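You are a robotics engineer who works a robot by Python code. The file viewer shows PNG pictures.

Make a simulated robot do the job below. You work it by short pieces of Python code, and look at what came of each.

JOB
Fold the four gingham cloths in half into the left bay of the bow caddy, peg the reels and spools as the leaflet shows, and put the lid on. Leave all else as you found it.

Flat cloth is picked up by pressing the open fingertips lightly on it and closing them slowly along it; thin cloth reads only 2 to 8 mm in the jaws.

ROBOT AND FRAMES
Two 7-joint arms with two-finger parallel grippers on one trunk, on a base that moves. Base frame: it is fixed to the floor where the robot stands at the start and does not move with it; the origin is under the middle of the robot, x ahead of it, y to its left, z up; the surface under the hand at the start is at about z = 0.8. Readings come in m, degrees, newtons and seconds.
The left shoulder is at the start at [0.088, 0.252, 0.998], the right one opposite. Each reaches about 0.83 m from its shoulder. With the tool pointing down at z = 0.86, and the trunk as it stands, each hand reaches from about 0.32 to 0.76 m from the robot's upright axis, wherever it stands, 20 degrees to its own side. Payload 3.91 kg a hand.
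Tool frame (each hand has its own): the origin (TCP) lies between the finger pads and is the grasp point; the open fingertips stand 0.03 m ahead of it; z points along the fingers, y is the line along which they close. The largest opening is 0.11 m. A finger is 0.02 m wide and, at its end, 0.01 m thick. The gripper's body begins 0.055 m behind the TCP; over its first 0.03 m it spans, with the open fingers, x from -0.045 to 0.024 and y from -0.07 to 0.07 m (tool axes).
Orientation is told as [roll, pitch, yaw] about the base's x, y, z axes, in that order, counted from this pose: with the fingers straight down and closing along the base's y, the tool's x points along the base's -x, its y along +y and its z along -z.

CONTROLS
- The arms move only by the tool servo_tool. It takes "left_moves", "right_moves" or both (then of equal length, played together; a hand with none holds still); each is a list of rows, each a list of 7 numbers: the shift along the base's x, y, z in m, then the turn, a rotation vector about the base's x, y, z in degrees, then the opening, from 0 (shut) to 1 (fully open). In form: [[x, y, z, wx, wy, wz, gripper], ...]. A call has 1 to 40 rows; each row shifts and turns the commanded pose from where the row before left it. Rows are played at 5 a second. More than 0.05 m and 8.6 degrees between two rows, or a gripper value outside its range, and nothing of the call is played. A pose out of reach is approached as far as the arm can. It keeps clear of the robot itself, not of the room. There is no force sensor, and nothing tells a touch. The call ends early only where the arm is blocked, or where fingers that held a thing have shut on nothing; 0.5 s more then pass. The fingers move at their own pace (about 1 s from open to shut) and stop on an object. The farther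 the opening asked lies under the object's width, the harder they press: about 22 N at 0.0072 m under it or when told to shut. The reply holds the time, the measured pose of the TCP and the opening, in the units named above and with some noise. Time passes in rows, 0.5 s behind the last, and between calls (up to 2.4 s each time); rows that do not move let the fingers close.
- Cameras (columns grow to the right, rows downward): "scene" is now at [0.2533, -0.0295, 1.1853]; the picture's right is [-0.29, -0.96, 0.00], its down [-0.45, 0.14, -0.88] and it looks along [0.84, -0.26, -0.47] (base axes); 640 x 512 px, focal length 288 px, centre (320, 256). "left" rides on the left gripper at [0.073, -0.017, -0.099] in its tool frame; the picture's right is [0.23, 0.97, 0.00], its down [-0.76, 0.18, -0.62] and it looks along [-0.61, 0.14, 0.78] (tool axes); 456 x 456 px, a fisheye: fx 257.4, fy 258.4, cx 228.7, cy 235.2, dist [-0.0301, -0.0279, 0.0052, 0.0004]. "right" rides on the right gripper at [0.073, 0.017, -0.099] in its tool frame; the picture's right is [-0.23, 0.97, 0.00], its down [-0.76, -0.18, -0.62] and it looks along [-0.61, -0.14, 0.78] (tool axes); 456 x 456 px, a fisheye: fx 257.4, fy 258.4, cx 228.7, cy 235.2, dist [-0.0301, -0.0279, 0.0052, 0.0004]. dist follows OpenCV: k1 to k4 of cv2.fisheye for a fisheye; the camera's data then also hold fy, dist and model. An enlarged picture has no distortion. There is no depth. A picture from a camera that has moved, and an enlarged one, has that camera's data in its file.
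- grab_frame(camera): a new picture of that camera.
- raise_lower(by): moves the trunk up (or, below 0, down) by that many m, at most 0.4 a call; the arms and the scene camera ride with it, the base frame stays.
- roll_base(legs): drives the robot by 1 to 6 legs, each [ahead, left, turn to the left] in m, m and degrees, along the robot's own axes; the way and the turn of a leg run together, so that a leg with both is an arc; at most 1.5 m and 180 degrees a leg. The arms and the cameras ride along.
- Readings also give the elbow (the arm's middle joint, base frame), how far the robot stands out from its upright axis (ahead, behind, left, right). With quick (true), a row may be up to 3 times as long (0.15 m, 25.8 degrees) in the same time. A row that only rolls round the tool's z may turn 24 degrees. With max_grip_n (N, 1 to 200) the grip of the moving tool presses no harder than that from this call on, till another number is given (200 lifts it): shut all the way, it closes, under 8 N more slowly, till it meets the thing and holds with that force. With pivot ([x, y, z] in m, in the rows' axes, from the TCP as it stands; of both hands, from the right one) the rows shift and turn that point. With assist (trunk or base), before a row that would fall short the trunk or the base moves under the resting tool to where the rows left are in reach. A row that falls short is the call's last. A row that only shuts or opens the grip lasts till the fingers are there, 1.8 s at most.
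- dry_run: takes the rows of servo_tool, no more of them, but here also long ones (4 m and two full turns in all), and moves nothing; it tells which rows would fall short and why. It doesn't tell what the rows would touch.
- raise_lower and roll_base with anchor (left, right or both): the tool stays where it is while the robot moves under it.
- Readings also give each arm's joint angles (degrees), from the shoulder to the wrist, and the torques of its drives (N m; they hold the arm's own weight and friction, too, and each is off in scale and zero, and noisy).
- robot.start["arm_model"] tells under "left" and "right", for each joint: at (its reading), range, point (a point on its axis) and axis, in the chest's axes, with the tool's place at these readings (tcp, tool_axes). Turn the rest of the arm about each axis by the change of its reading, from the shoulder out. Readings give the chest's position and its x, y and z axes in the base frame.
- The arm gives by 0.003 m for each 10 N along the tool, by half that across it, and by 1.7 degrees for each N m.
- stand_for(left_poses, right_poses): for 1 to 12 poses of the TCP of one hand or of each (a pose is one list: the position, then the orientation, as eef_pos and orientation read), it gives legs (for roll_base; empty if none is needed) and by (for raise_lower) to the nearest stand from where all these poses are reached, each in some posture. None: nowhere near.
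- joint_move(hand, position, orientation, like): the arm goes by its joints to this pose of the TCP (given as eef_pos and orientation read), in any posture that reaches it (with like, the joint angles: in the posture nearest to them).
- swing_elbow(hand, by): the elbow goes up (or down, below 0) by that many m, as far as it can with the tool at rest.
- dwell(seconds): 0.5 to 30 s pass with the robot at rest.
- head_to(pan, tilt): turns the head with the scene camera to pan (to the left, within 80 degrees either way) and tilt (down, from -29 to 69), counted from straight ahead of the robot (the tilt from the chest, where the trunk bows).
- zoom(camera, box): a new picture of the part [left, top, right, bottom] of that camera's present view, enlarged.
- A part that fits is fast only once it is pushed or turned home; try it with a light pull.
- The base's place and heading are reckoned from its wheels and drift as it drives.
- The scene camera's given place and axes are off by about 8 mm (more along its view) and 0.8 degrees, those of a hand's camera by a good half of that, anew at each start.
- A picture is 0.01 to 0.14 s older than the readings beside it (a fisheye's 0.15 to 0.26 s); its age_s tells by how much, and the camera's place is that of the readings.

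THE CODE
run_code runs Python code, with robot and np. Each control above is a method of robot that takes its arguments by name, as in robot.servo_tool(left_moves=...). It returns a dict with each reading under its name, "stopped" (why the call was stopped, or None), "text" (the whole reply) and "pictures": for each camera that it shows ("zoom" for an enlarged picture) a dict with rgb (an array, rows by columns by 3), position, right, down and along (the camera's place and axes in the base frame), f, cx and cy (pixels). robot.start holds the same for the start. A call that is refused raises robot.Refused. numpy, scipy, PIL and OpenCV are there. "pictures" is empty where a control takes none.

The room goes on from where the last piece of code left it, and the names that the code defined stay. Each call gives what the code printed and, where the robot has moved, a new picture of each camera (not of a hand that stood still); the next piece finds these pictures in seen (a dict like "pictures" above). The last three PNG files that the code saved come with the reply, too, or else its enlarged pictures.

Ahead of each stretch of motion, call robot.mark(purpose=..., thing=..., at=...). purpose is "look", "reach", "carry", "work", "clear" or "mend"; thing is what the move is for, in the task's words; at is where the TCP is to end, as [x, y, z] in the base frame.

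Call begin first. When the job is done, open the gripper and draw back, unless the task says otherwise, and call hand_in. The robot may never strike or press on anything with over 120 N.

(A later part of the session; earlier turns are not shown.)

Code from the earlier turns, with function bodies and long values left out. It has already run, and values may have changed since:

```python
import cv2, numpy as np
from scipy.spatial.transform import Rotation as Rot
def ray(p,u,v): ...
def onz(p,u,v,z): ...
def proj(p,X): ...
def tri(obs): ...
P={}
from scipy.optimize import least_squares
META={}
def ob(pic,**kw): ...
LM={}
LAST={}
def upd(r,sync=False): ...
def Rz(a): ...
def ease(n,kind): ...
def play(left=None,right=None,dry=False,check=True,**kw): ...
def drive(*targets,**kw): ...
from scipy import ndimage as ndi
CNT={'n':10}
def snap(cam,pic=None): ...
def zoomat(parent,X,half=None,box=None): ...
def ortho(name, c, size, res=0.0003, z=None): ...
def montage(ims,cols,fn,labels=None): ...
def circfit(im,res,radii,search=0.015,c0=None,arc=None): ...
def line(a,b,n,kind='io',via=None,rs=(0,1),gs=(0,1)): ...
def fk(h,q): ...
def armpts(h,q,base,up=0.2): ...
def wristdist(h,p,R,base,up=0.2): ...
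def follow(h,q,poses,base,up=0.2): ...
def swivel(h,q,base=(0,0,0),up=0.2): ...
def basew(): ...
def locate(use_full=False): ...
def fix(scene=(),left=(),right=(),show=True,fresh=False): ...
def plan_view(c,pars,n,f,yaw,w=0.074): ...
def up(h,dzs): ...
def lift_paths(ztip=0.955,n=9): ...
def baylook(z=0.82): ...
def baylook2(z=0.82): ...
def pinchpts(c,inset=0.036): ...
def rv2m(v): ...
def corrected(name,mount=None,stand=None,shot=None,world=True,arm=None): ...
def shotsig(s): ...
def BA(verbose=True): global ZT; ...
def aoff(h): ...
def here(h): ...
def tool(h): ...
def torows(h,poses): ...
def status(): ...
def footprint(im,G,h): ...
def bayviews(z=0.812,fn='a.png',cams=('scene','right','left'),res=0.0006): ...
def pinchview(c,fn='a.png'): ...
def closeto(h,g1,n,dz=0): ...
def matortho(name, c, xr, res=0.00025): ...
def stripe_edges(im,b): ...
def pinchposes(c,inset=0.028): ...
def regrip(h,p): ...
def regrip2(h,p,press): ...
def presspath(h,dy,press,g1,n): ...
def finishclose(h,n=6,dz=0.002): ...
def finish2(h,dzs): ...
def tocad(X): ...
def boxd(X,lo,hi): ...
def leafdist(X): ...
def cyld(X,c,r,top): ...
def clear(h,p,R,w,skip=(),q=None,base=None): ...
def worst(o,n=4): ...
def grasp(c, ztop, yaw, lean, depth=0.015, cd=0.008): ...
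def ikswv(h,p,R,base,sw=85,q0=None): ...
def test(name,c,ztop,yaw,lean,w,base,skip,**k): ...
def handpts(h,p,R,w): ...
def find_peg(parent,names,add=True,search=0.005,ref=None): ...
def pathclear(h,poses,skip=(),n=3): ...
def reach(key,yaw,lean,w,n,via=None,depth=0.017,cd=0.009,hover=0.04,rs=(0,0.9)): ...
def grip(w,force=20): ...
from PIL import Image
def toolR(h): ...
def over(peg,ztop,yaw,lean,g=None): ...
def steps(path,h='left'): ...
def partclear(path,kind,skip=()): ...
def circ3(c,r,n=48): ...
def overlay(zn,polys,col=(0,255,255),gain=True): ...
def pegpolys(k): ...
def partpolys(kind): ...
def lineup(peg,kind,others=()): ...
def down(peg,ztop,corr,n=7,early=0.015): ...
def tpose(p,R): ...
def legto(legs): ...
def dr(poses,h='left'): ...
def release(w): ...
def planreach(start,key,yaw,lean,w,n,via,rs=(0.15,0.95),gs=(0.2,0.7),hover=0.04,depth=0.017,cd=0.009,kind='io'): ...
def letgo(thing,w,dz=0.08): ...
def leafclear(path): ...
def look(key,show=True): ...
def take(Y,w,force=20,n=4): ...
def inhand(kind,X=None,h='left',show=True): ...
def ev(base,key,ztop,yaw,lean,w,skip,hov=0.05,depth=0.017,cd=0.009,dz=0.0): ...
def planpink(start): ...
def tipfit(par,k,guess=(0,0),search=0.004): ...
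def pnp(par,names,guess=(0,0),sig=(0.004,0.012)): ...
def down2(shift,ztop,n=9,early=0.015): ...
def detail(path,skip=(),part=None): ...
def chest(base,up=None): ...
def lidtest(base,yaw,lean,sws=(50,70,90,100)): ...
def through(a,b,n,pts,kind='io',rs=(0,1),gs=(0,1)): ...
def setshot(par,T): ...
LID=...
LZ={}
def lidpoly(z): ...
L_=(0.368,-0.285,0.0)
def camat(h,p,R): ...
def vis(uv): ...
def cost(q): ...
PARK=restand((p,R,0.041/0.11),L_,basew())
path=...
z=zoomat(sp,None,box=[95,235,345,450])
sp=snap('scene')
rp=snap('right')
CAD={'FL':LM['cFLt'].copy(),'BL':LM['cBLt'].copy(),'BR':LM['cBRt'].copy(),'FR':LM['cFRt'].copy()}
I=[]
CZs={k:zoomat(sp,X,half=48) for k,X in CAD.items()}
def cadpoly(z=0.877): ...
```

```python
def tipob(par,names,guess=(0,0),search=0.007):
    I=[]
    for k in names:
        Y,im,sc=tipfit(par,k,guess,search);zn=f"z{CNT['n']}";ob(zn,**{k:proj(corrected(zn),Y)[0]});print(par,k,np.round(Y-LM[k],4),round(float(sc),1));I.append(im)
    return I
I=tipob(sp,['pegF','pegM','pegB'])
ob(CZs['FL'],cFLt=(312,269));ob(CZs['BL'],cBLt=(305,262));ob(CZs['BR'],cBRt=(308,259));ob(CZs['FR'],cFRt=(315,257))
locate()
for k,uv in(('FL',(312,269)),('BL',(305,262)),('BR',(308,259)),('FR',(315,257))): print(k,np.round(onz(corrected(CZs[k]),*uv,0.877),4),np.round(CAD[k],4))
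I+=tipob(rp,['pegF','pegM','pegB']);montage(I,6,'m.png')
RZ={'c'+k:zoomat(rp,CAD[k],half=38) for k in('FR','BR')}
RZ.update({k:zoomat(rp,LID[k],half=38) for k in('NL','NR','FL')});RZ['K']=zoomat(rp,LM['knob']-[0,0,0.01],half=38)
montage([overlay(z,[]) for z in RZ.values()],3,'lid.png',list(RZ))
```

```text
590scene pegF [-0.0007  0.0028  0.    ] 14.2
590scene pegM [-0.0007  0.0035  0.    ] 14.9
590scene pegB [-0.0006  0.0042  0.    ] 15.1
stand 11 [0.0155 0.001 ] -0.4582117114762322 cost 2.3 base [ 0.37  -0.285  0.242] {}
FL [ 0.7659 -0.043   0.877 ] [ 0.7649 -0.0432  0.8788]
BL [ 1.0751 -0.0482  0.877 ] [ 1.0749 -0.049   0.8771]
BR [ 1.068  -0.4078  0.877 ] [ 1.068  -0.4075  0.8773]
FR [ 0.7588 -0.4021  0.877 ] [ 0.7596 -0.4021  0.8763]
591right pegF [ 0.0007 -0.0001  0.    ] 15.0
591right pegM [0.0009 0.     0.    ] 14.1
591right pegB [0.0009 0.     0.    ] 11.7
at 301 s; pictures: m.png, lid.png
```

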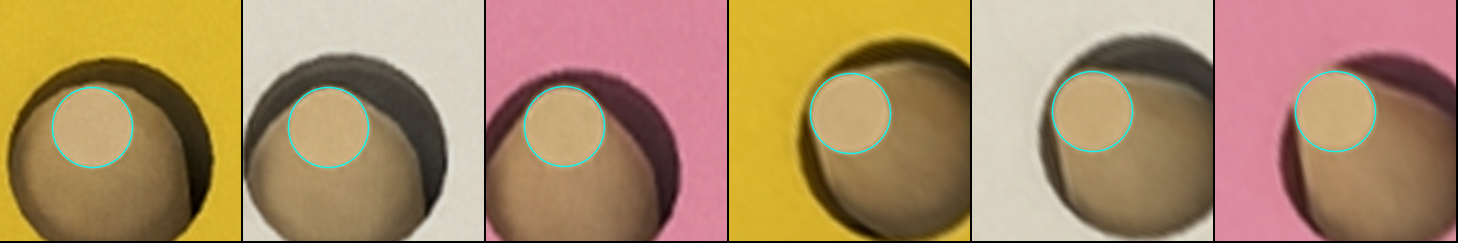

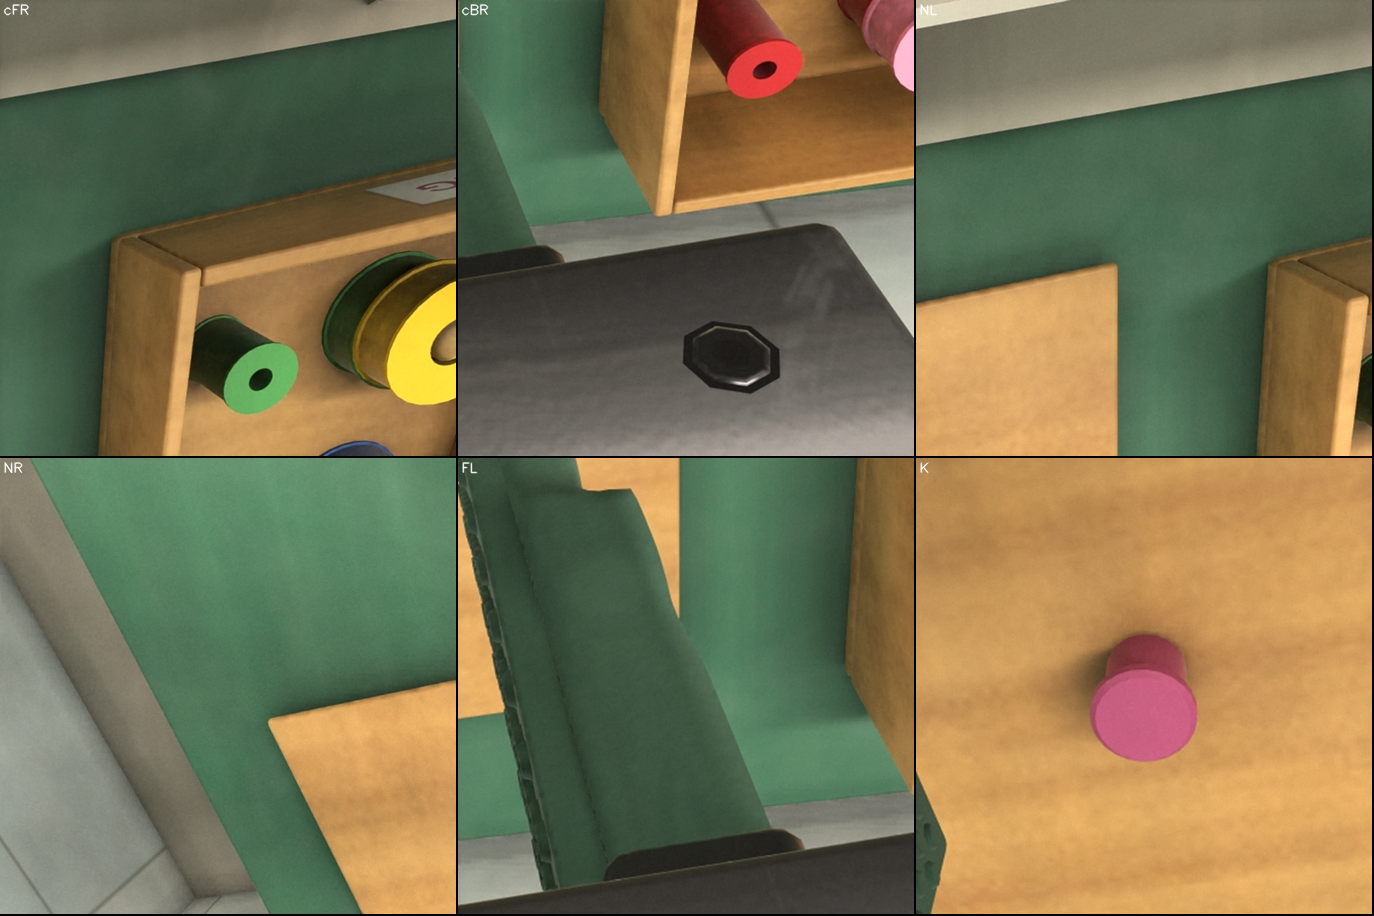

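```python
locate()
SZ={k:zoomat(sp,LID[k],half=48) for k in('FL','FR','NR')};SZ['K']=zoomat(sp,LM['knob']-[0,0,0.01],half=48)
montage([overlay(z,[]) for z in SZ.values()],2,'lid.png',list(SZ))
C=corrected
print('NL',tri([(C(RZ['NL']),202,266),(C(LZ['lNL']),310,350)]))
print('NR',onz(C(RZ['NR']),268,262,0.8055))
print('K',tri([(C(RZ['K']),228,260),(C(LZ['sK']),327,224)]))
print('cFR',onz(C(RZ['cFR']),182,272,0.877),'cBR',onz(C(RZ['cBR']),656-458,215,0.877))
```

```text
stand 11 [0.0154 0.0011] -0.46364128704430885 cost 2.3 base [ 0.37  -0.285  0.236] {'591right': array([-0.0003,  0.0001, -0.0001])}
NL (array([ 0.7444, -0.4683,  0.8085]), [0.0002, 0.0002])
NR [ 0.7287 -0.8286  0.8055]
K (array([ 0.8905, -0.6548,  0.8428]), [0.0004, 0.0004])
cFR [ 0.759  -0.4031  0.877 ] cBR [ 1.0684 -0.4073  0.877 ]
at 301 s; pictures: lid.png
```

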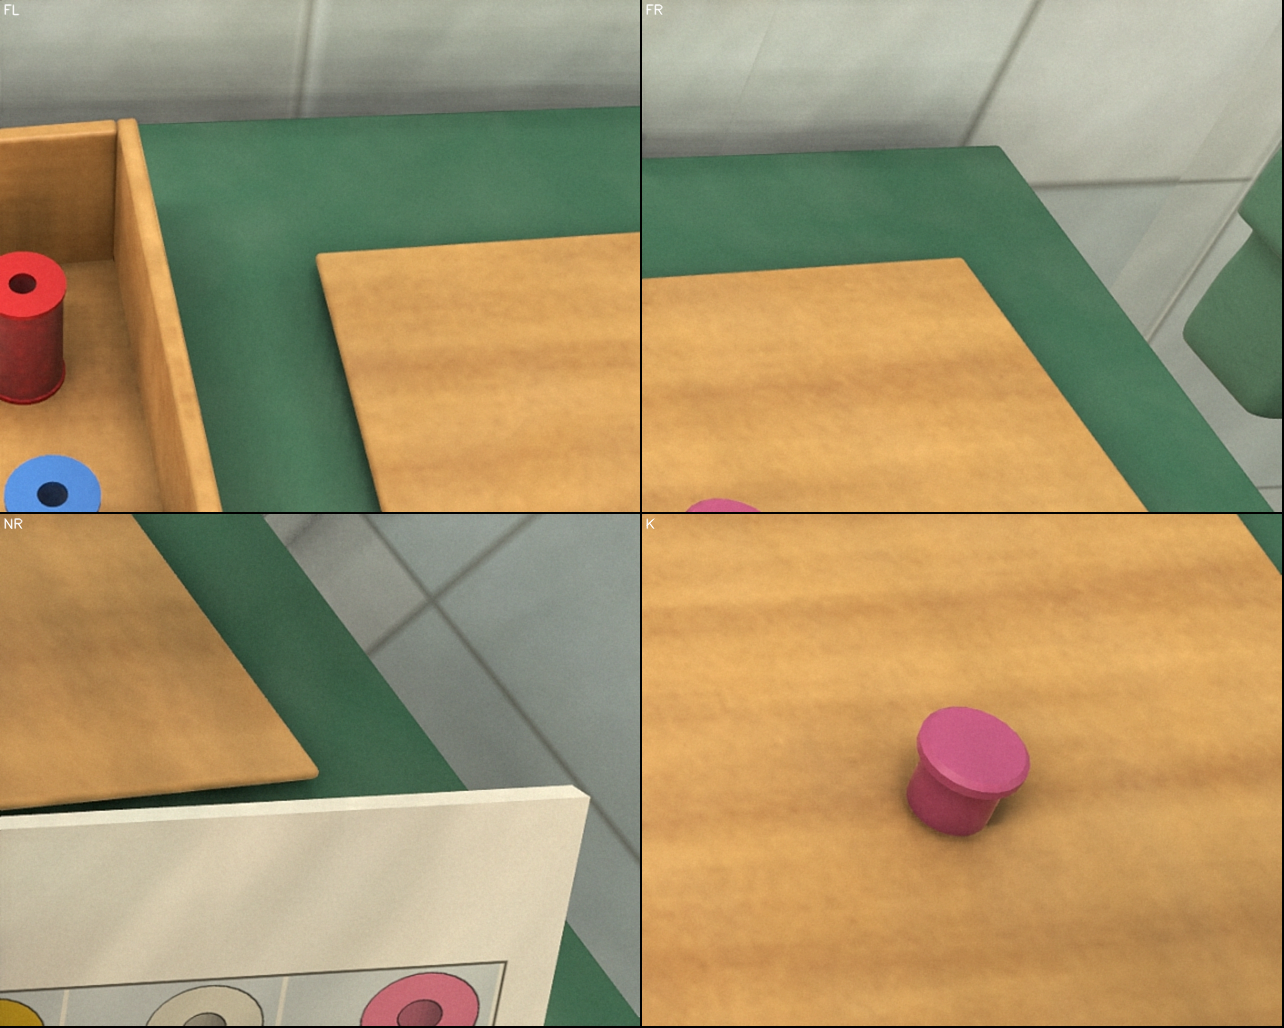

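```python
obsL={'FL':[(SZ['FL'],316,255),(LZ['sFL'],316,255),(LZ['lFL'],238,220)],'FR':[(SZ['FR'],321,257),(LZ['sFR'],319,256)],'NR':[(SZ['NR'],320,257),(RZ['NR'],268,262)],'NL':[(RZ['NL'],202,266),(LZ['lNL'],310,350)]}
SG={'FL':(1,1),'FR':(1,-1),'NR':(-1,-1),'NL':(-1,1)}
def rect(x,k): return np.r_[x[:2]+Rz(x[3]).apply([SG[k][0]*x[4]/2,SG[k][1]*x[5]/2,0])[:2],x[2]]
def res(x):
    R=[]
    for k,oo in obsL.items():
        for z,u,v in oo:
            o,d=ray(C(z),u,v);w=rect(x,k)-o;R.append(w-d*(w@d))
    return np.concatenate(R)
s=least_squares(res,[0.89,-0.655,0.806,-0.047,0.31,0.36]);print(s.x,np.degrees(s.x[3]),np.round(np.linalg.norm(s.fun.reshape(-1,3),axis=1)*1000,1));LID0=s.x.copy()
for k,oo in obsL.items(): print(k,tri([(C(z),u,v) for z,u,v in oo]))
print('K',tri([(C(RZ['K']),228,260),(C(LZ['sK']),327,224),(C(SZ['K']),973-642,746-514)]))
I=[]
for zn in(RZ['K'],SZ['K'],LZ['sK']):
    X=np.array([0.8905,-0.655,0.843]);im,_=ortho(zn,X,0.05,0.000125);r,c,rad,sc=circfit(im,0.000125,[0.0135],0.004);print(X[:2]+[(200-r)*0.000125,(200-c)*0.000125],rad);cv2.circle(im,(200,200),120,(0,255,255),1,cv2.LINE_AA);I.append(im)
K0=np.array([0.8905,-0.655,0.843]);I+=[overlay(zn,[circ3(K0,0.0135),circ3(K0-[0,0,0.002],0.015),circ3(K0-[0,0,0.006],0.015),circ3(np.r_[K0[:2],0.8075],0.012)])[60:460,120:520] for zn in(SZ['K'],LZ['sK'])]+[overlay(LZ['lK'],[circ3(K0,0.0135),circ3(K0-[0,0,0.006],0.015),circ3(np.r_[K0[:2],0.8075],0.012)])]
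montage(I,3,'m.png')
cc=np.array([onz(C(CZs[k]),*uv,0.877) for k,uv in(('FL',(312,269)),('BL',(305,262)),('BR',(308,259)),('FR',(315,257)))]);print('caddy centre',cc.mean(0),np.degrees([np.arctan2(*(cc[1]-cc[0])[1::-1]),np.arctan2(*(cc[2]-cc[3])[1::-1]),np.arctan2(*(cc[0]-cc[3])[1::-1])-np.pi/2,np.arctan2(*(cc[1]-cc[2])[1::-1])-np.pi/2]),np.linalg.norm(cc-np.roll(cc,1,0),axis=1))
```

```text
[ 0.8902 -0.6547  0.8077 -0.0446  0.3083  0.3598] -2.5562730564154674 [0.3 0.3 0.7 0.4 0.2 0.5 0.2 0.6 0.5]
FL (array([ 1.0531, -0.4823,  0.8064]), [0.0002, 0.0005, 0.0003])
FR (array([ 1.0389, -0.8444,  0.8051]), [0.0001, 0.0001])
NR (array([ 0.7281, -0.8279,  0.807 ]), [0.0003, 0.0003])
NL (array([ 0.7444, -0.4683,  0.8085]), [0.0002, 0.0002])
K (array([ 0.8907, -0.6548,  0.8423]), [0.0005, 0.0005, 0.0005])
[ 0.8925 -0.6591] [0.0133]
[ 0.8902 -0.6584] [0.0135]
[ 0.8891 -0.6587] [0.0137]
caddy centre [ 0.917  -0.2253  0.877 ] [-0.9644 -1.0753 -1.1487 -1.1294] [0.3591 0.3092 0.3597 0.3093]
at 301 s; pictures: m.png
```

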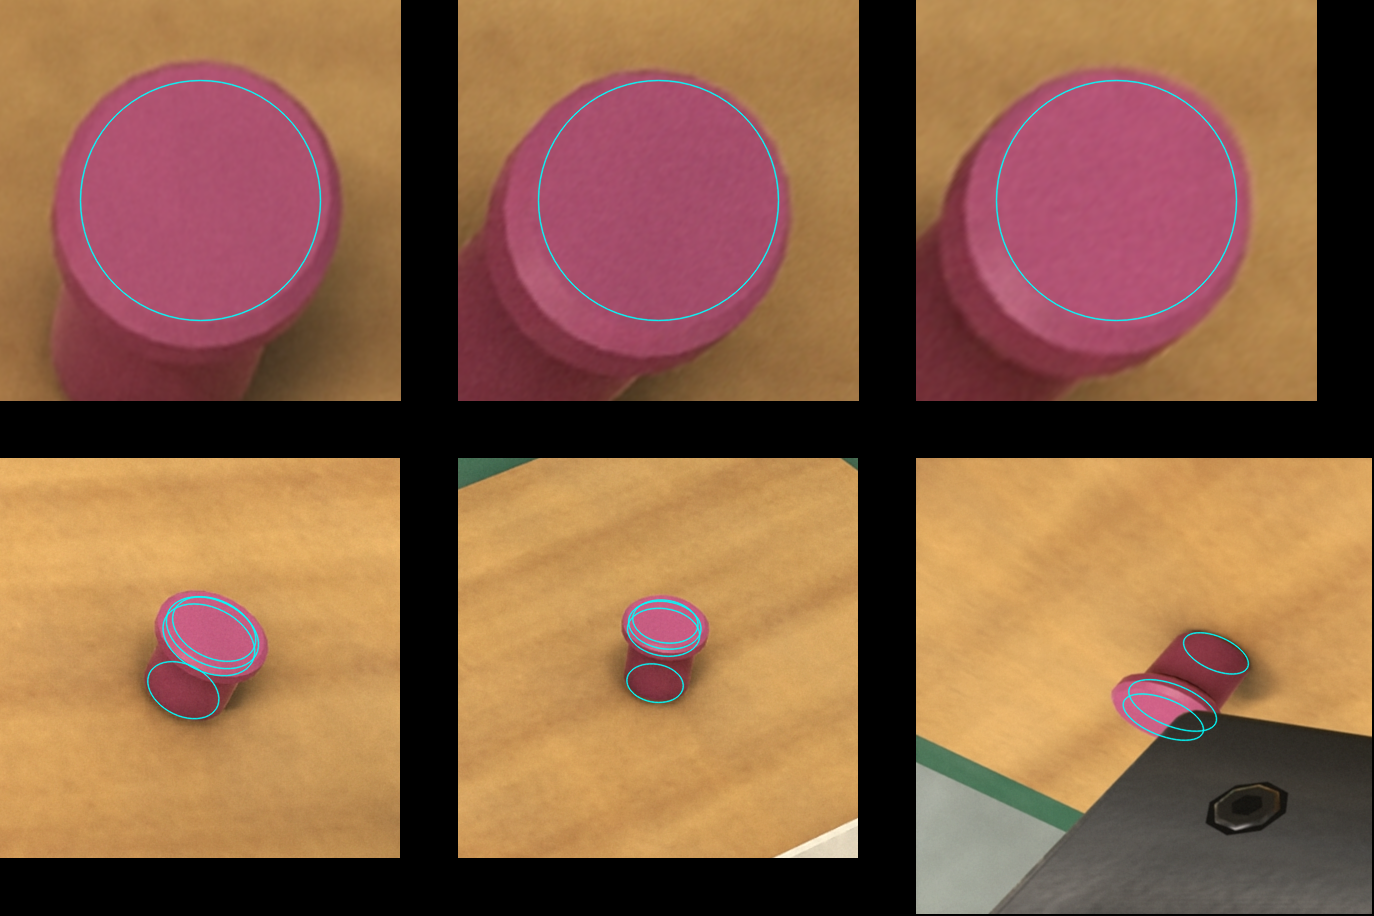

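```python
KN=np.array([0.8905,-0.6549,0.8425]);YL=-2.56;YC=-1.08;CC=np.array([0.917,-0.2253,0.877])
def detailR(path,q0=None):
    qs=follow('right',LAST['right_joint angles'] if q0 is None else q0,path,basew())
    for (p,R,g),q in zip(path,qs):
        o=clear('right',p,R,g*0.11,(),q,basew());print(np.round(p,3),'d',round(wristdist('right',p,R,basew()),3),'sw',round(swivel('right',q)[0]),np.round(q),{k:round(float(o[k]),3) for k in('leaf','armleaf')})
    return qs
print(aoff('right'))
a=here('right');Rg=Rz(np.radians(-1.0));hv=(KN+[0,0,0.048],Rg,0.062/0.11)
path=line(a,hv,11,'io',via=[np.array([0.83,-0.635,1.15]),np.array([0.888,-0.654,1.03]),np.array([0.8905,-0.655,0.95])],rs=(0,0.8),gs=(0,0.6));path.append(path[-1])
qs=detailR(path);print(steps(path,'right'));print(play(None,path,dry=True)[:200])
```

```text
[ 0.0019 -0.0002  0.    ]
[ 0.734 -0.602  1.162] d 0.36 sw 91 [ 144.   68. -101.  123.  113. -101.   56.] {'leaf': 0.111, 'armleaf': 0.176}
[ 0.757 -0.61   1.154] d 0.379 sw 90 [ 142.   67. -102.  119.  110. -100.   52.] {'leaf': 0.127, 'armleaf': 0.173}
[ 0.785 -0.62   1.139] d 0.401 sw 88 [ 140.   65. -104.  114.  107.  -98.   48.] {'leaf': 0.147, 'armleaf': 0.169}
[ 0.814 -0.629  1.115] d 0.423 sw 86 [ 136.   64. -105.  108.  104.  -95.   44.] {'leaf': 0.164, 'armleaf': 0.163}
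[ 0.841 -0.638  1.082] d 0.444 sw 84 [ 132.   62. -107.  103.  101.  -91.   41.] {'leaf': 0.154, 'armleaf': 0.155}
[ 0.862 -0.645  1.044] d 0.461 sw 81 [ 128.   60. -109.   99.   99.  -86.   38.] {'leaf': 0.145, 'armleaf': 0.145}
[ 0.876 -0.65   1.005] d 0.476 sw 79 [ 124.   58. -110.   95.   97.  -81.   37.] {'leaf': 0.141, 'armleaf': 0.136}
[ 0.885 -0.653  0.967] d 0.487 sw 77 [ 120.   56. -112.   92.   95.  -77.   35.] {'leaf': 0.142, 'armleaf': 0.125}
[ 0.889 -0.654  0.934] d 0.495 sw 75 [ 116.   55. -113.   90.   94.  -73.   35.] {'leaf': 0.145, 'armleaf': 0.116}
[ 0.89  -0.655  0.908] d 0.501 sw 73 [ 113.   54. -113.   88.   93.  -70.   35.] {'leaf': 0.151, 'armleaf': 0.108}
[ 0.89  -0.655  0.891] d 0.505 sw 72 [ 111.   53. -114.   87.   92.  -68.   34.] {'leaf': 0.156, 'armleaf': 0.103}
[ 0.89  -0.655  0.891] d 0.505 sw 72 [ 111.   53. -114.   87.   92.  -68.   34.] {'leaf': 0.156, 'armleaf': 0.103}
(array([0.017, 0.026, 0.033, 0.039, 0.043, 0.044, 0.043, 0.039, 0.033, 0.026, 0.017, 0.   ]), array([0.1, 0.1, 0.1, 0.2, 0.2, 0.2, 0.2, 0.2, 0. , 0. , 0. , 0. ]))
every row is in reach
at 301 s; pictures: scene
```

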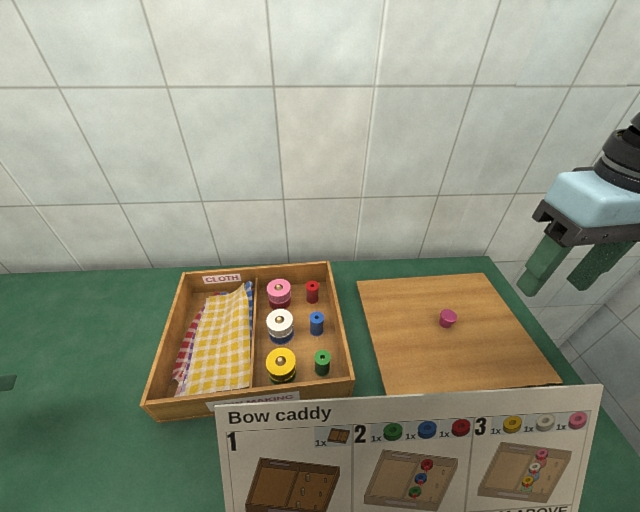

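```python
robot.mark(purpose='reach',thing='lid',at=[float(x) for x in KN+[0,0,0.004]])
r=play(None,path);status();print('swivel',swivel('right',LAST['right_joint angles']),leafdist(armpts('right',LAST['right_joint angles'],basew())[:24]))
def knobfit(X):
    par=snap('right');zn=zoomat(par,X,half=55);res=0.000125;im,_=ortho(zn,X,0.06,res);r,c,rad,sc=circfit(im,res,[0.0178],0.006);n=im.shape[0]//2
    Y=X+[(n-r)*res,(n-c)*res,0];im=cv2.convertScaleAbs(im,alpha=1.3);cv2.circle(im,(int(c),int(r)),int(rad[0]/res),(0,255,255),1,cv2.LINE_AA);montage([im,overlay(zn,[])],2,'ih.png');print('knob',Y,rad,sc);return Y,par
Yk,rp2=knobfit(KN-[0,0,0.002])
```

```text
left w [0.7703 0.1224 0.9996] ori [-5.2, -31.1, -9.2] err [-0.0001  0.0002  0.    ] wid 0.0409 elbow [0.4078 0.2989 1.194 ] 
   q [115.8, 95.5, -104.1, 129.5, -104.7, 54.2, -153.4] tq [6.42, -1.25, 10.31, 1.61, 0.01, -0.67, -0.04]
right w [ 0.8905 -0.6543  0.8903] ori [0.0, -0.2, -0.3] err [-0.      0.0006 -0.0002] wid 0.0611 elbow [ 0.6342 -0.7879  1.195 ] 
   q [110.7, 53.0, -113.3, 87.2, 91.9, -67.8, 34.6] tq [20.71, -0.65, 10.77, -1.49, -0.14, 0.05, 0.21]
t 303.9 base [ 0.37  -0.285  0.236] chest z 1.2079
swivel (np.float64(72.45378779493979), np.float64(0.19850311355378294)) 0.16270386425523709
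knob [ 0.8903 -0.6543  0.8405] [0.0181] 1.4689415078888823
at 304 s; pictures: scene, right, ih.png
```

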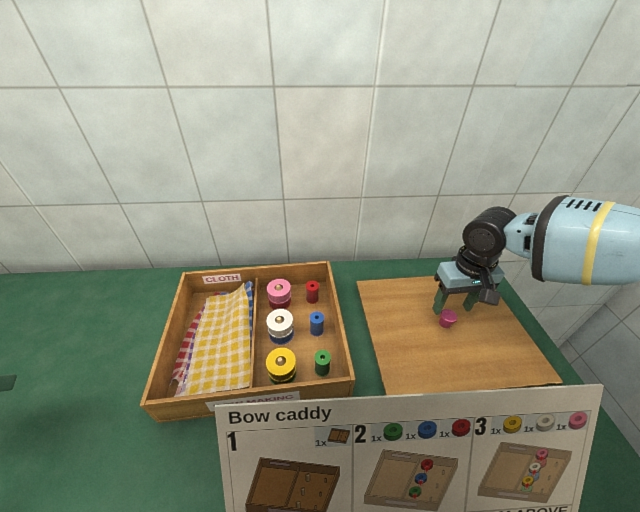

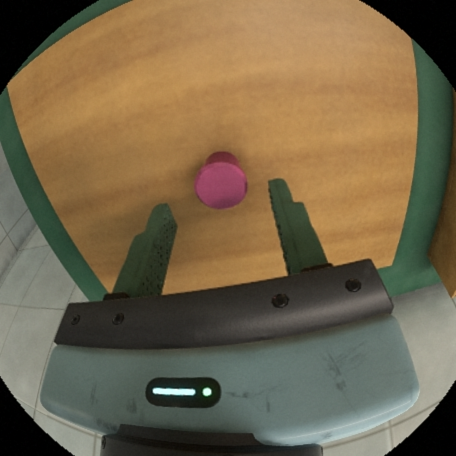

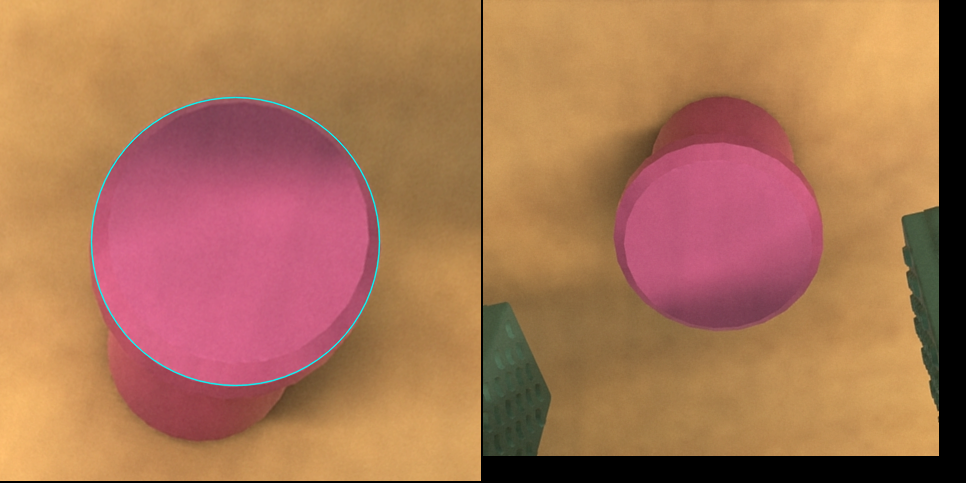

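```python
a=here('right');p=np.array([0.8903,-0.6547,0.846])
path=[(a[0]+(p-a[0])*s,a[1],a[2]) for s in ease(4,'io')]+[(p,a[1],a[2]),(p,a[1],0.0)]
r=play(None,path,max_grip_n=45);status()
Yk,rp3=knobfit(KN-[0,0,0.002])
```

```text
left w [0.7703 0.1224 0.9995] ori [-5.2, -31.1, -9.2] err [-0.0001  0.0002 -0.0001] wid 0.0409 elbow [0.4078 0.2989 1.194 ] 
   q [115.8, 95.5, -104.1, 129.5, -104.7, 54.2, -153.4] tq [6.58, -1.94, 9.89, 1.73, 0.04, -0.71, 0.0]
right w [ 0.8899 -0.654   0.846 ] ori [0.0, -0.1, -0.3] err [-0.0004  0.0007  0.    ] wid 0.0357 elbow [ 0.6411 -0.78    1.173 ] 
   q [105.3, 51.0, -113.2, 83.7, 90.2, -63.4, 34.1] tq [21.19, -0.2, 10.26, -1.77, -0.03, -0.1, 0.14]
t 306.4 base [ 0.37  -0.285  0.236] chest z 1.2078
knob [ 0.8907 -0.6553  0.8405] [0.0181] 1.8111065166781724
at 306 s; pictures: scene, right, ih.png
```

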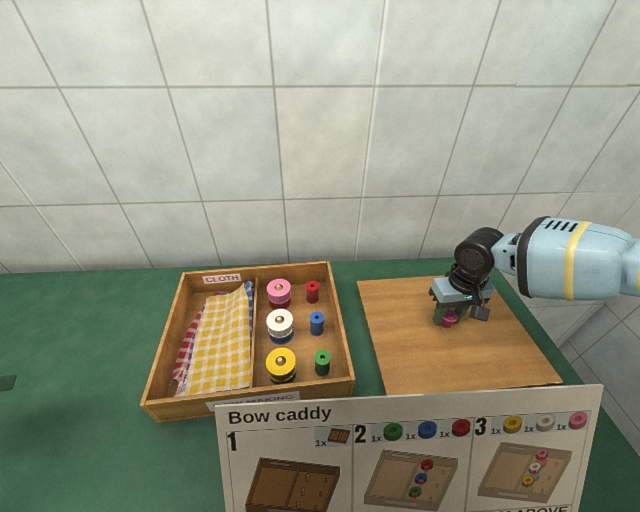

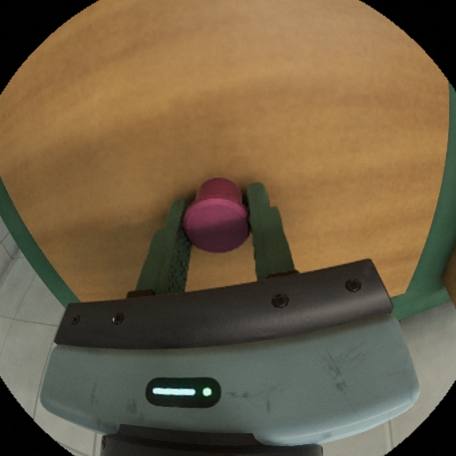

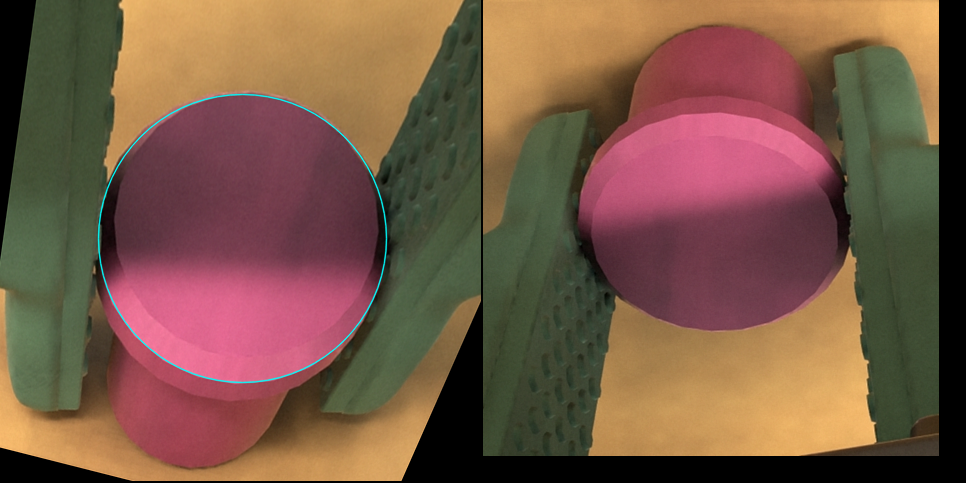

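```python
GRASP=here('right');GT=tool('right').copy()
tgt=GRASP[0]+(CC-[LID0[0],LID0[1],0.7956+0.006])
robot.mark(purpose='carry',thing='lid',at=[float(x) for x in tgt])
a=here('right');b=(a[0]+[0.008,0.025,0.125],a[1],a[2])
path=line(a,b,8,'io',via=[a[0]+[0,0,0.07],a[0]+[0.002,0.003,0.11]]);path.append(path[-1])
r=play(None,path);status()
```

```text
left w [0.7707 0.1222 0.9995] ori [-5.2, -31.1, -9.2] err [ 0.0003  0.     -0.0001] wid 0.0409 elbow [0.4078 0.2989 1.194 ] 
   q [115.7, 95.4, -104.1, 129.5, -104.8, 54.1, -153.4] tq [6.69, -1.36, 9.88, 1.75, 0.07, -0.72, -0.01]
right w [ 0.8983 -0.6291  0.9711] ori [-0.1, -0.1, -0.7] err [-0.      0.0006  0.0001] wid 0.0357 elbow [ 0.6372 -0.7841  1.228 ] 
   q [118.6, 52.1, -110.5, 90.3, 95.7, -76.9, 37.9] tq [24.61, -1.72, 13.94, -2.22, -0.04, -0.01, 0.13]
t 308.4 base [ 0.37  -0.285  0.236] chest z 1.2081
at 308 s; pictures: scene, right
```

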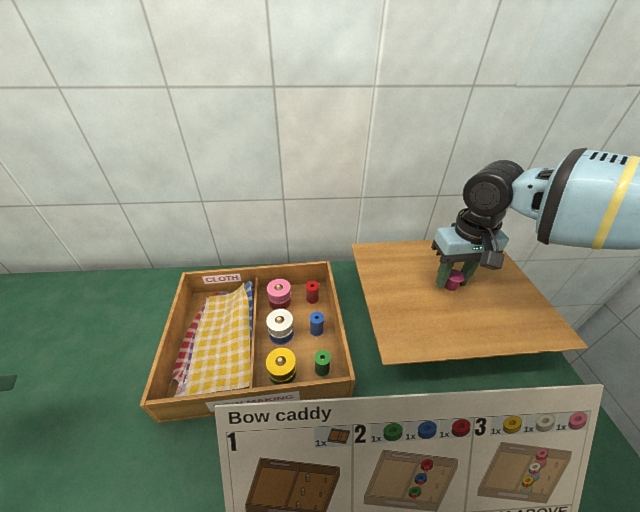

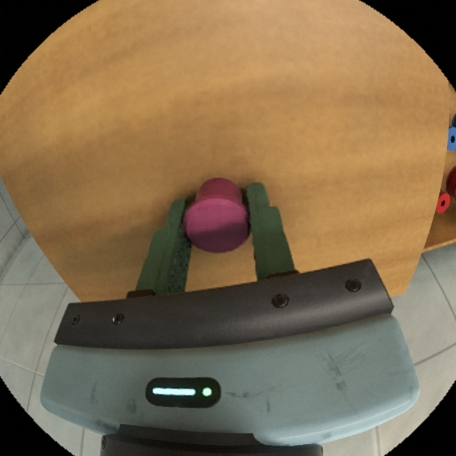

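```python
def boxpts(x,dims,th=0.006,bv=0.0012):
    # x: top centre and rotation vector; edges as lists of candidate lines (chamfered section)
    R=Rot.from_rotvec(x[3:6]);hx,hy=dims[0]/2,dims[1]/2;E={}
    for k,(n,t,hn,ht) in dict(far=((1,0),(0,1),hx,hy),near=((-1,0),(0,1),hx,hy),left=((0,1),(1,0),hy,hx),right=((0,-1),(1,0),hy,hx)).items():
        n=np.r_[n,0.];t=np.r_[t,0.];E[k]=(R.apply(n),R.apply(t),ht,[x[:3]+R.apply(n*(hn-a)-[0,0,b]) for a,b in((bv,0),(0,bv),(0,th-bv),(bv,th))])
    return E
def silh(q,e,s):
    n,t,ht,Cs=e;U=np.array([proj(q,c+np.outer(s,t)) for c in Cs]);T_=proj(q,Cs[0]+np.outer(s+0.001,t))-U[0];T_/=np.linalg.norm(T_,axis=1)[:,None]
    N=np.c_[-T_[:,1],T_[:,0]];d=proj(q,Cs[0]+n*0.001+np.outer(s,t))-U[0];N*=np.sign((N*d).sum(1))[:,None]
    i=((U-U[0])*N).sum(-1).argmax(0);return U[i,np.arange(len(s))],N,np.abs((d*N).sum(1))
def woodness(rgb):
    f=cv2.GaussianBlur(rgb.astype(np.float32),(0,0),1.0)+6;return (f[...,0]-0.5*(f[...,1]+f[...,2]))/f.sum(-1)*3
def edges(pics,x,dims,which,th=0.006,span=0.006):
    out=[]
    for zn in pics:
        q=corrected(zn);Wd=woodness(P[zn]['rgb']);H,W=Wd.shape
        for k,e in boxpts(x,dims,th).items():
            if k not in which: continue
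            s=np.arange(-e[2]+0.008,e[2]-0.0079,0.006);U,N,sc=silh(q,e,s)
            for si,u,n,m in zip(s,U,N,sc):
                L=max(6,span*1000*m);d=np.arange(-L,L,0.25);pts=u+d[:,None]*n
                if pts[:,0].min()<3 or pts[:,0].max()>W-4 or pts[:,1].min()<3 or pts[:,1].max()>H-4 or (np.array(e[3][0]+si*e[1])-q['position'])@q['along']<0: continue
                pr=ndi.map_coordinates(Wd,[pts[:,1],pts[:,0]],order=1)
                if pr[:6].mean()<0.3 or pr[-6:].mean()>0.12: continue
                lv=(pr[:6].mean()+pr[-6:].mean())/2;j=np.where(pr>lv)[0].max()
                if j>=len(d)-2: continue
                out.append((zn,k,si,u+n*(d[j]+0.25*(pr[j]-lv)/(pr[j]-pr[j+1]))))
    return out
def fitbox(ob_,x0,dims,th=0.006,sig=(0.01,0.01,0.01,0.03,0.03,0.03),freedims=False):
    grp={}
    for zn,k,s,uv in ob_: grp.setdefault((zn,k),[]).append((s,*uv))
    Q={zn:corrected(zn) for zn,k in grp}
    def res(y):
        E=boxpts(y[:6],y[6:] if freedims else dims,th);R=[]
        for (zn,k),v in grp.items():
            v=np.array(v);U,N,sc=silh(Q[zn],E[k],v[:,0]);R.append(((v[:,1:]-U)*N).sum(1)/sc/0.5)
        return np.concatenate(R+[(y[:6]-x0)/np.array(sig)])
    s=least_squares(res,np.r_[x0,dims] if freedims else np.array(x0),loss='soft_l1',x_scale=0.001);y=s.x;i=0;info={}
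    for (zn,k),v in grp.items(): info[META[zn]['cam'][0]+zn[1:]+k]=(len(v),round(float(np.median(s.fun[i:i+len(v)])*0.5),2));i+=len(v)
    print('centre',np.round(y[:3],4),'rpy',np.round(Rot.from_rotvec(y[3:6]).as_euler('xyz',degrees=True),2),np.round(y[6:],4),'rms',round(float(np.sqrt(np.mean(s.fun[:-6]**2))*0.5),2),info);return y
def showfit(pics,x,dims,ob_,fn='lid.png',cols=2,th=0.006):
    I=[]
    for zn in pics:
        im=overlay(zn,[]);q=corrected(zn)
        for k,e in boxpts(x,dims,th).items():
            U,_,_=silh(q,e,np.linspace(-e[2],e[2],60));cv2.polylines(im,[np.round(np.clip(U,-2000,2000)*16).astype(np.int32)],False,(0,255,255),1,cv2.LINE_AA,4)
        for z,k,s,uv in ob_:
            if z==zn: cv2.circle(im,(int(uv[0]),int(uv[1])),2,(255,0,0),-1)
        I.append(im)
    montage(I,cols,fn)
DIM=(0.31,0.36)
sp=snap('scene')
# the caddy's rim first, as the reference
xc=np.r_[CC,0,0,np.radians(YC)];zc=[zoomat(sp,CAD[k]+0.2*(CC-CAD[k]),half=62) for k in('FL','BL','BR','FR')]
oc=edges(zc,xc,DIM,('far','left','right'),span=0.004);XC=fitbox(oc,xc,DIM,sig=(0.01,0.01,0.0005,0.001,0.001,0.03),freedims=False);showfit(zc,XC,DIM,oc,'cad.png')
xl=np.r_[LID0[:3]+tool('right')-GT,0,0,LID0[3]];E=[xl[:3]+Rz(xl[5]).apply([a*0.12,b*0.14,0]) for a,b in((1,1),(1,-1),(-1,1),(-1,-1))]
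zl=[zoomat(sp,X,half=70) for X in E];ol=edges(zl,xl,DIM,('far','left','right','near'),span=0.009);XL=fitbox(ol,xl,DIM);print('expected',xl[:3],np.degrees(xl[5]));showfit(zl,XL,DIM,ol)
```

```text
centre [ 0.9167 -0.2255  0.879 ] rpy [ 0.03 -0.03 -1.05] [] rms 0.12 {'s621left': (21, -0.03), 's622far': (29, -0.0), 's622left': (26, 0.03), 's623far': (30, -0.01), 's623right': (29, 0.03), 's624right': (22, -0.03)}
centre [ 0.8975 -0.6301  0.9336] rpy [ 0.02 -0.07 -3.1 ] [] rms 0.13 {'s625far': (33, 0.01), 's625left': (30, 0.06), 's626far': (8, -0.02), 's626right': (22, -0.05), 's627near': (23, 0.04), 's627left': (27, 0.02), 's628near': (31, 0.06), 's628right': (27, -0.01)}
expected [ 0.8986 -0.6298  0.9328] -2.5562730564154674
at 308 s; pictures: cad.png, lid.png
```

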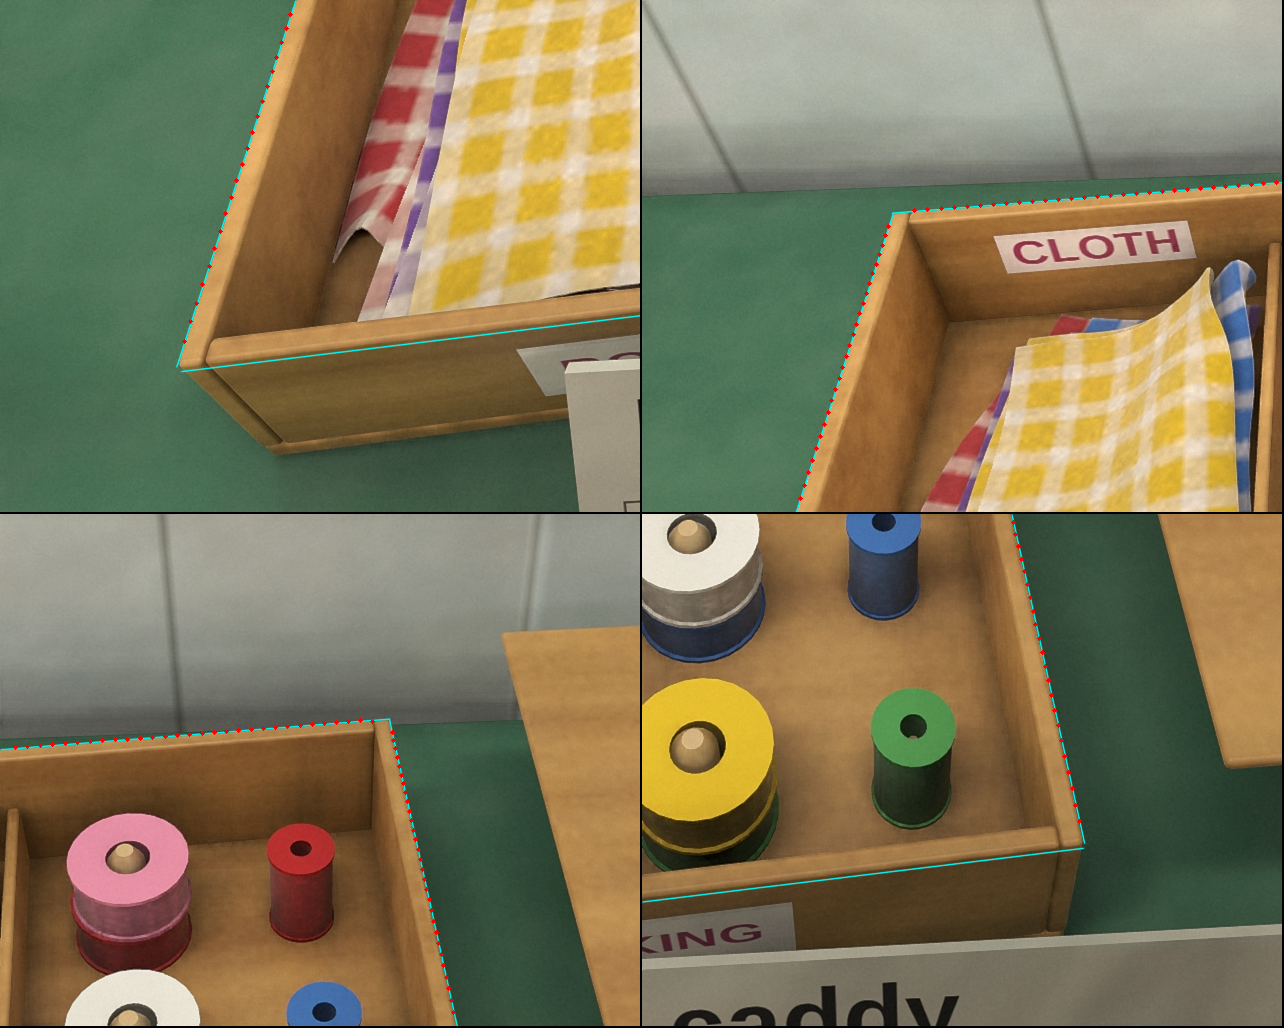

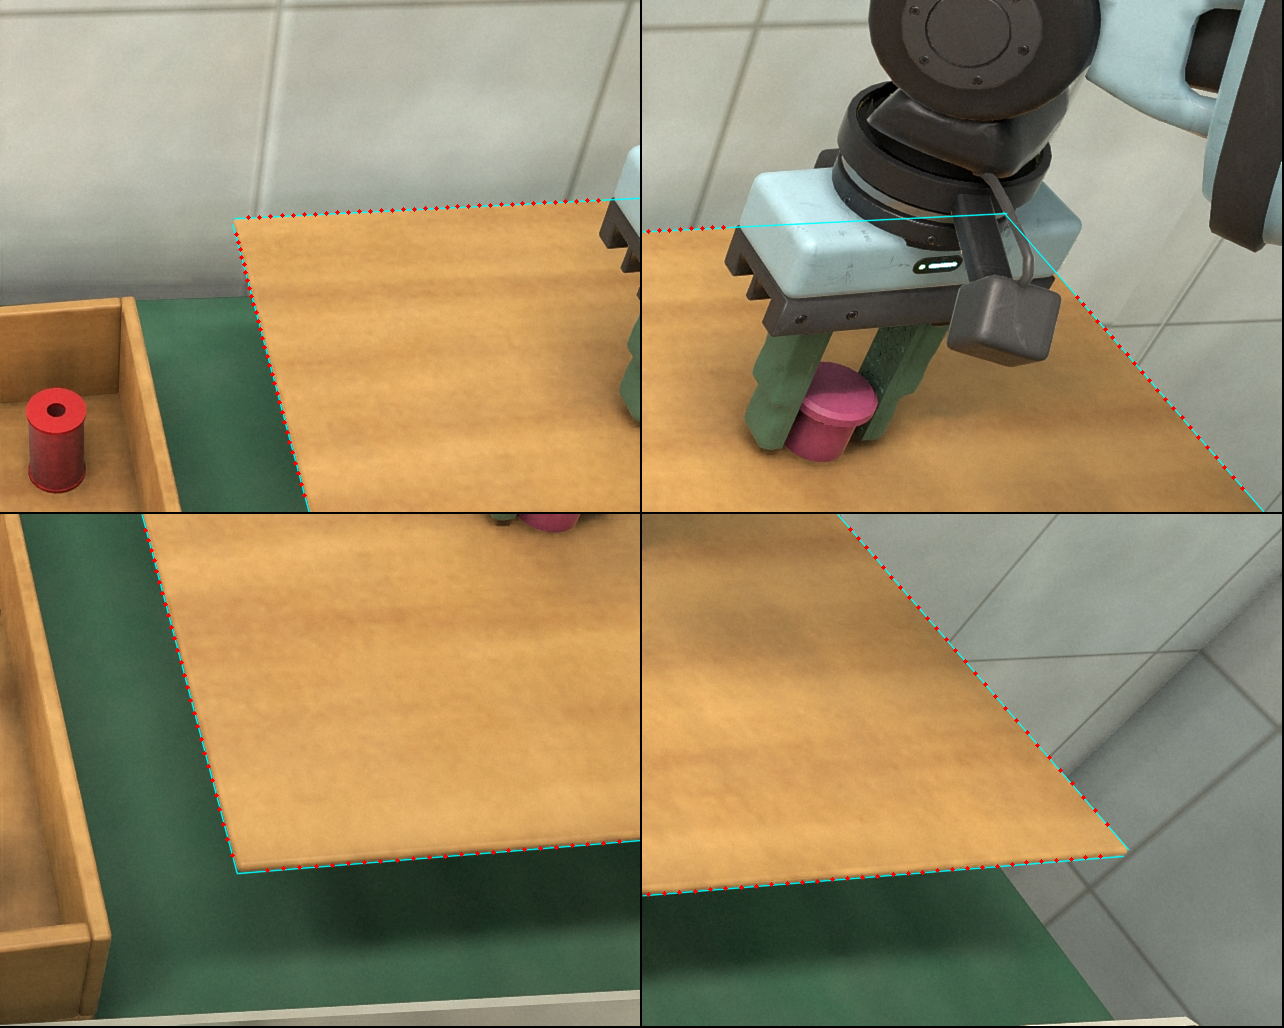

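```python
a=here('right');offL=XL[:3]-a[0]
def lidto(X,top):
    a=here('right');dR=Rot.from_rotvec(XC[3:6]*[0,0,1])*Rot.from_rotvec(X[3:6]).inv()
    return (np.r_[XC[:2],top]-dR.apply(X[:3]-a[0]),dR*a[1],a[2])
b=lidto(XL,0.906)
path=line(a,b,14,'io',via=[a[0]+[0.006,0.12,0.012],b[0]+[-0.002,-0.06,0.04],b[0]+[0,-0.004,0.025]],rs=(0.05,0.9));path.append(path[-1])
e=lidto(XL,0.884);qs=detailR(path+[e]);print(steps(path,'right'));print(play(None,path+[e],dry=True)[:200])
for sw in(70,80,90): q,er=ikswv('right',e[0],e[1],basew(),sw);print(sw,leafdist(armpts('right',q,basew())[:24]))
X,rad,_=handpts('left',*here('left')[:2],0.041);print('left hand nearest y',(X[:,1]-rad).min(),'lowest',(X[:,2]-rad).min())
```

```text
[ 0.899 -0.615  0.972] d 0.492 sw 77 [ 119.   51. -110.   91.   96.  -77.   39.] {'leaf': 0.153, 'armleaf': 0.116}
[ 0.9   -0.594  0.974] d 0.49 sw 76 [ 119.   49. -110.   91.   96.  -77.   42.] {'leaf': 0.152, 'armleaf': 0.113}
[ 0.901 -0.567  0.976] d 0.489 sw 76 [ 119.   46. -110.   92.   96.  -77.   45.] {'leaf': 0.151, 'armleaf': 0.11}
[ 0.903 -0.536  0.977] d 0.49 sw 76 [ 119.   42. -109.   92.   97.  -77.   48.] {'leaf': 0.15, 'armleaf': 0.106}
[ 0.905 -0.5    0.978] d 0.493 sw 76 [ 118.   38. -108.   91.   97.  -77.   52.] {'leaf': 0.149, 'armleaf': 0.103}
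[ 0.907 -0.462  0.979] d 0.499 sw 75 [ 118.   32. -108.   89.   98.  -77.   55.] {'leaf': 0.148, 'armleaf': 0.101}
[ 0.909 -0.423  0.979] d 0.508 sw 75 [ 117.   27. -107.   86.   98.  -77.   58.] {'leaf': 0.146, 'armleaf': 0.099}
[ 0.91  -0.383  0.978] d 0.52 sw 75 [ 117.   21. -106.   83.   99.  -77.   60.] {'leaf': 0.145, 'armleaf': 0.098}
[ 0.912 -0.345  0.976] d 0.535 sw 75 [ 116.   15. -106.   78.   99.  -77.   61.] {'leaf': 0.143, 'armleaf': 0.095}
[ 0.914 -0.31   0.974] d 0.55 sw 75 [ 115.   10. -105.   73.  100.  -78.   61.] {'leaf': 0.141, 'armleaf': 0.092}
[ 0.915 -0.279  0.97 ] d 0.565 sw 75 [ 114.    4. -105.   68.  100.  -78.   61.] {'leaf': 0.139, 'armleaf': 0.088}
[ 0.916 -0.253  0.964] d 0.579 sw 75 [ 113.   -1. -105.   62.  100.  -78.   60.] {'leaf': 0.137, 'armleaf': 0.084}
[ 0.917 -0.233  0.955] d 0.59 sw 76 [ 111.   -4. -105.   57.  100.  -78.   60.] {'leaf': 0.137, 'armleaf': 0.079}
[ 0.918 -0.225  0.943] d 0.596 sw 76 [ 110.   -6. -106.   55.  100.  -78.   59.] {'leaf': 0.137, 'armleaf': 0.073}
[ 0.918 -0.225  0.943] d 0.596 sw 76 [ 110.   -6. -106.   55.  100.  -78.   59.] {'leaf': 0.137, 'armleaf': 0.073}
[ 0.918 -0.225  0.921] d 0.599 sw 76 [ 108.   -7. -107.   53.   99.  -76.   59.] {'leaf': 0.139, 'armleaf': 0.064}
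(array([0.015, 0.021, 0.027, 0.032, 0.035, 0.038, 0.04 , 0.04 , 0.038, 0.035, 0.032, 0.027, 0.021, 0.015, 0.   ]), array([0. , 0.1, 0.2, 0.2, 0.2, 0.2, 0.2, 0.2, 0.2, 0.2, 0.2, 0.1, 0. , 0. , 0. ]))
every row is in reach
70 0.1337706828843706
80 0.11969691308914973
90 0.10506898202475838
left hand nearest y 0.05719991060116118 lowest 0.9664854020891974
at 308 s; pictures: scene
```

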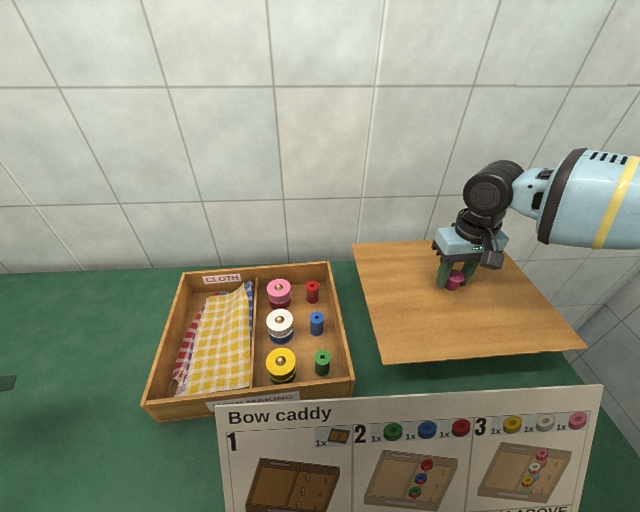

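```python
r=play(None,path);upd(robot.dwell(seconds=0.5));status();print('swivel',swivel('right',LAST['right_joint angles']),leafdist(armpts('right',LAST['right_joint angles'],basew())[:24]))
```

```text
left w [0.7706 0.1224 0.9994] ori [-5.2, -31.1, -9.2] err [ 0.0002  0.0002 -0.0002] wid 0.0409 elbow [0.4078 0.2989 1.194 ] 
   q [115.8, 95.5, -104.1, 129.5, -104.7, 54.2, -153.4] tq [5.92, -1.46, 9.61, 1.93, 0.04, -0.61, -0.05]
right w [ 0.9179 -0.2251  0.943 ] ori [0.1, 0.1, 1.7] err [ 0.0003  0.0001 -0.0004] wid 0.0357 elbow [ 0.7386 -0.4697  1.1952] 
   q [109.7, -6.8, -105.8, 53.9, 99.9, -77.3, 58.4] tq [29.25, -0.15, 10.62, -3.06, -0.01, -0.07, 0.15]
t 312.2 base [ 0.37  -0.285  0.236] chest z 1.2079
swivel (np.float64(75.6063913498406), np.float64(0.11804577920557024)) 0.13394260671982303
at 312 s; pictures: scene, right
```

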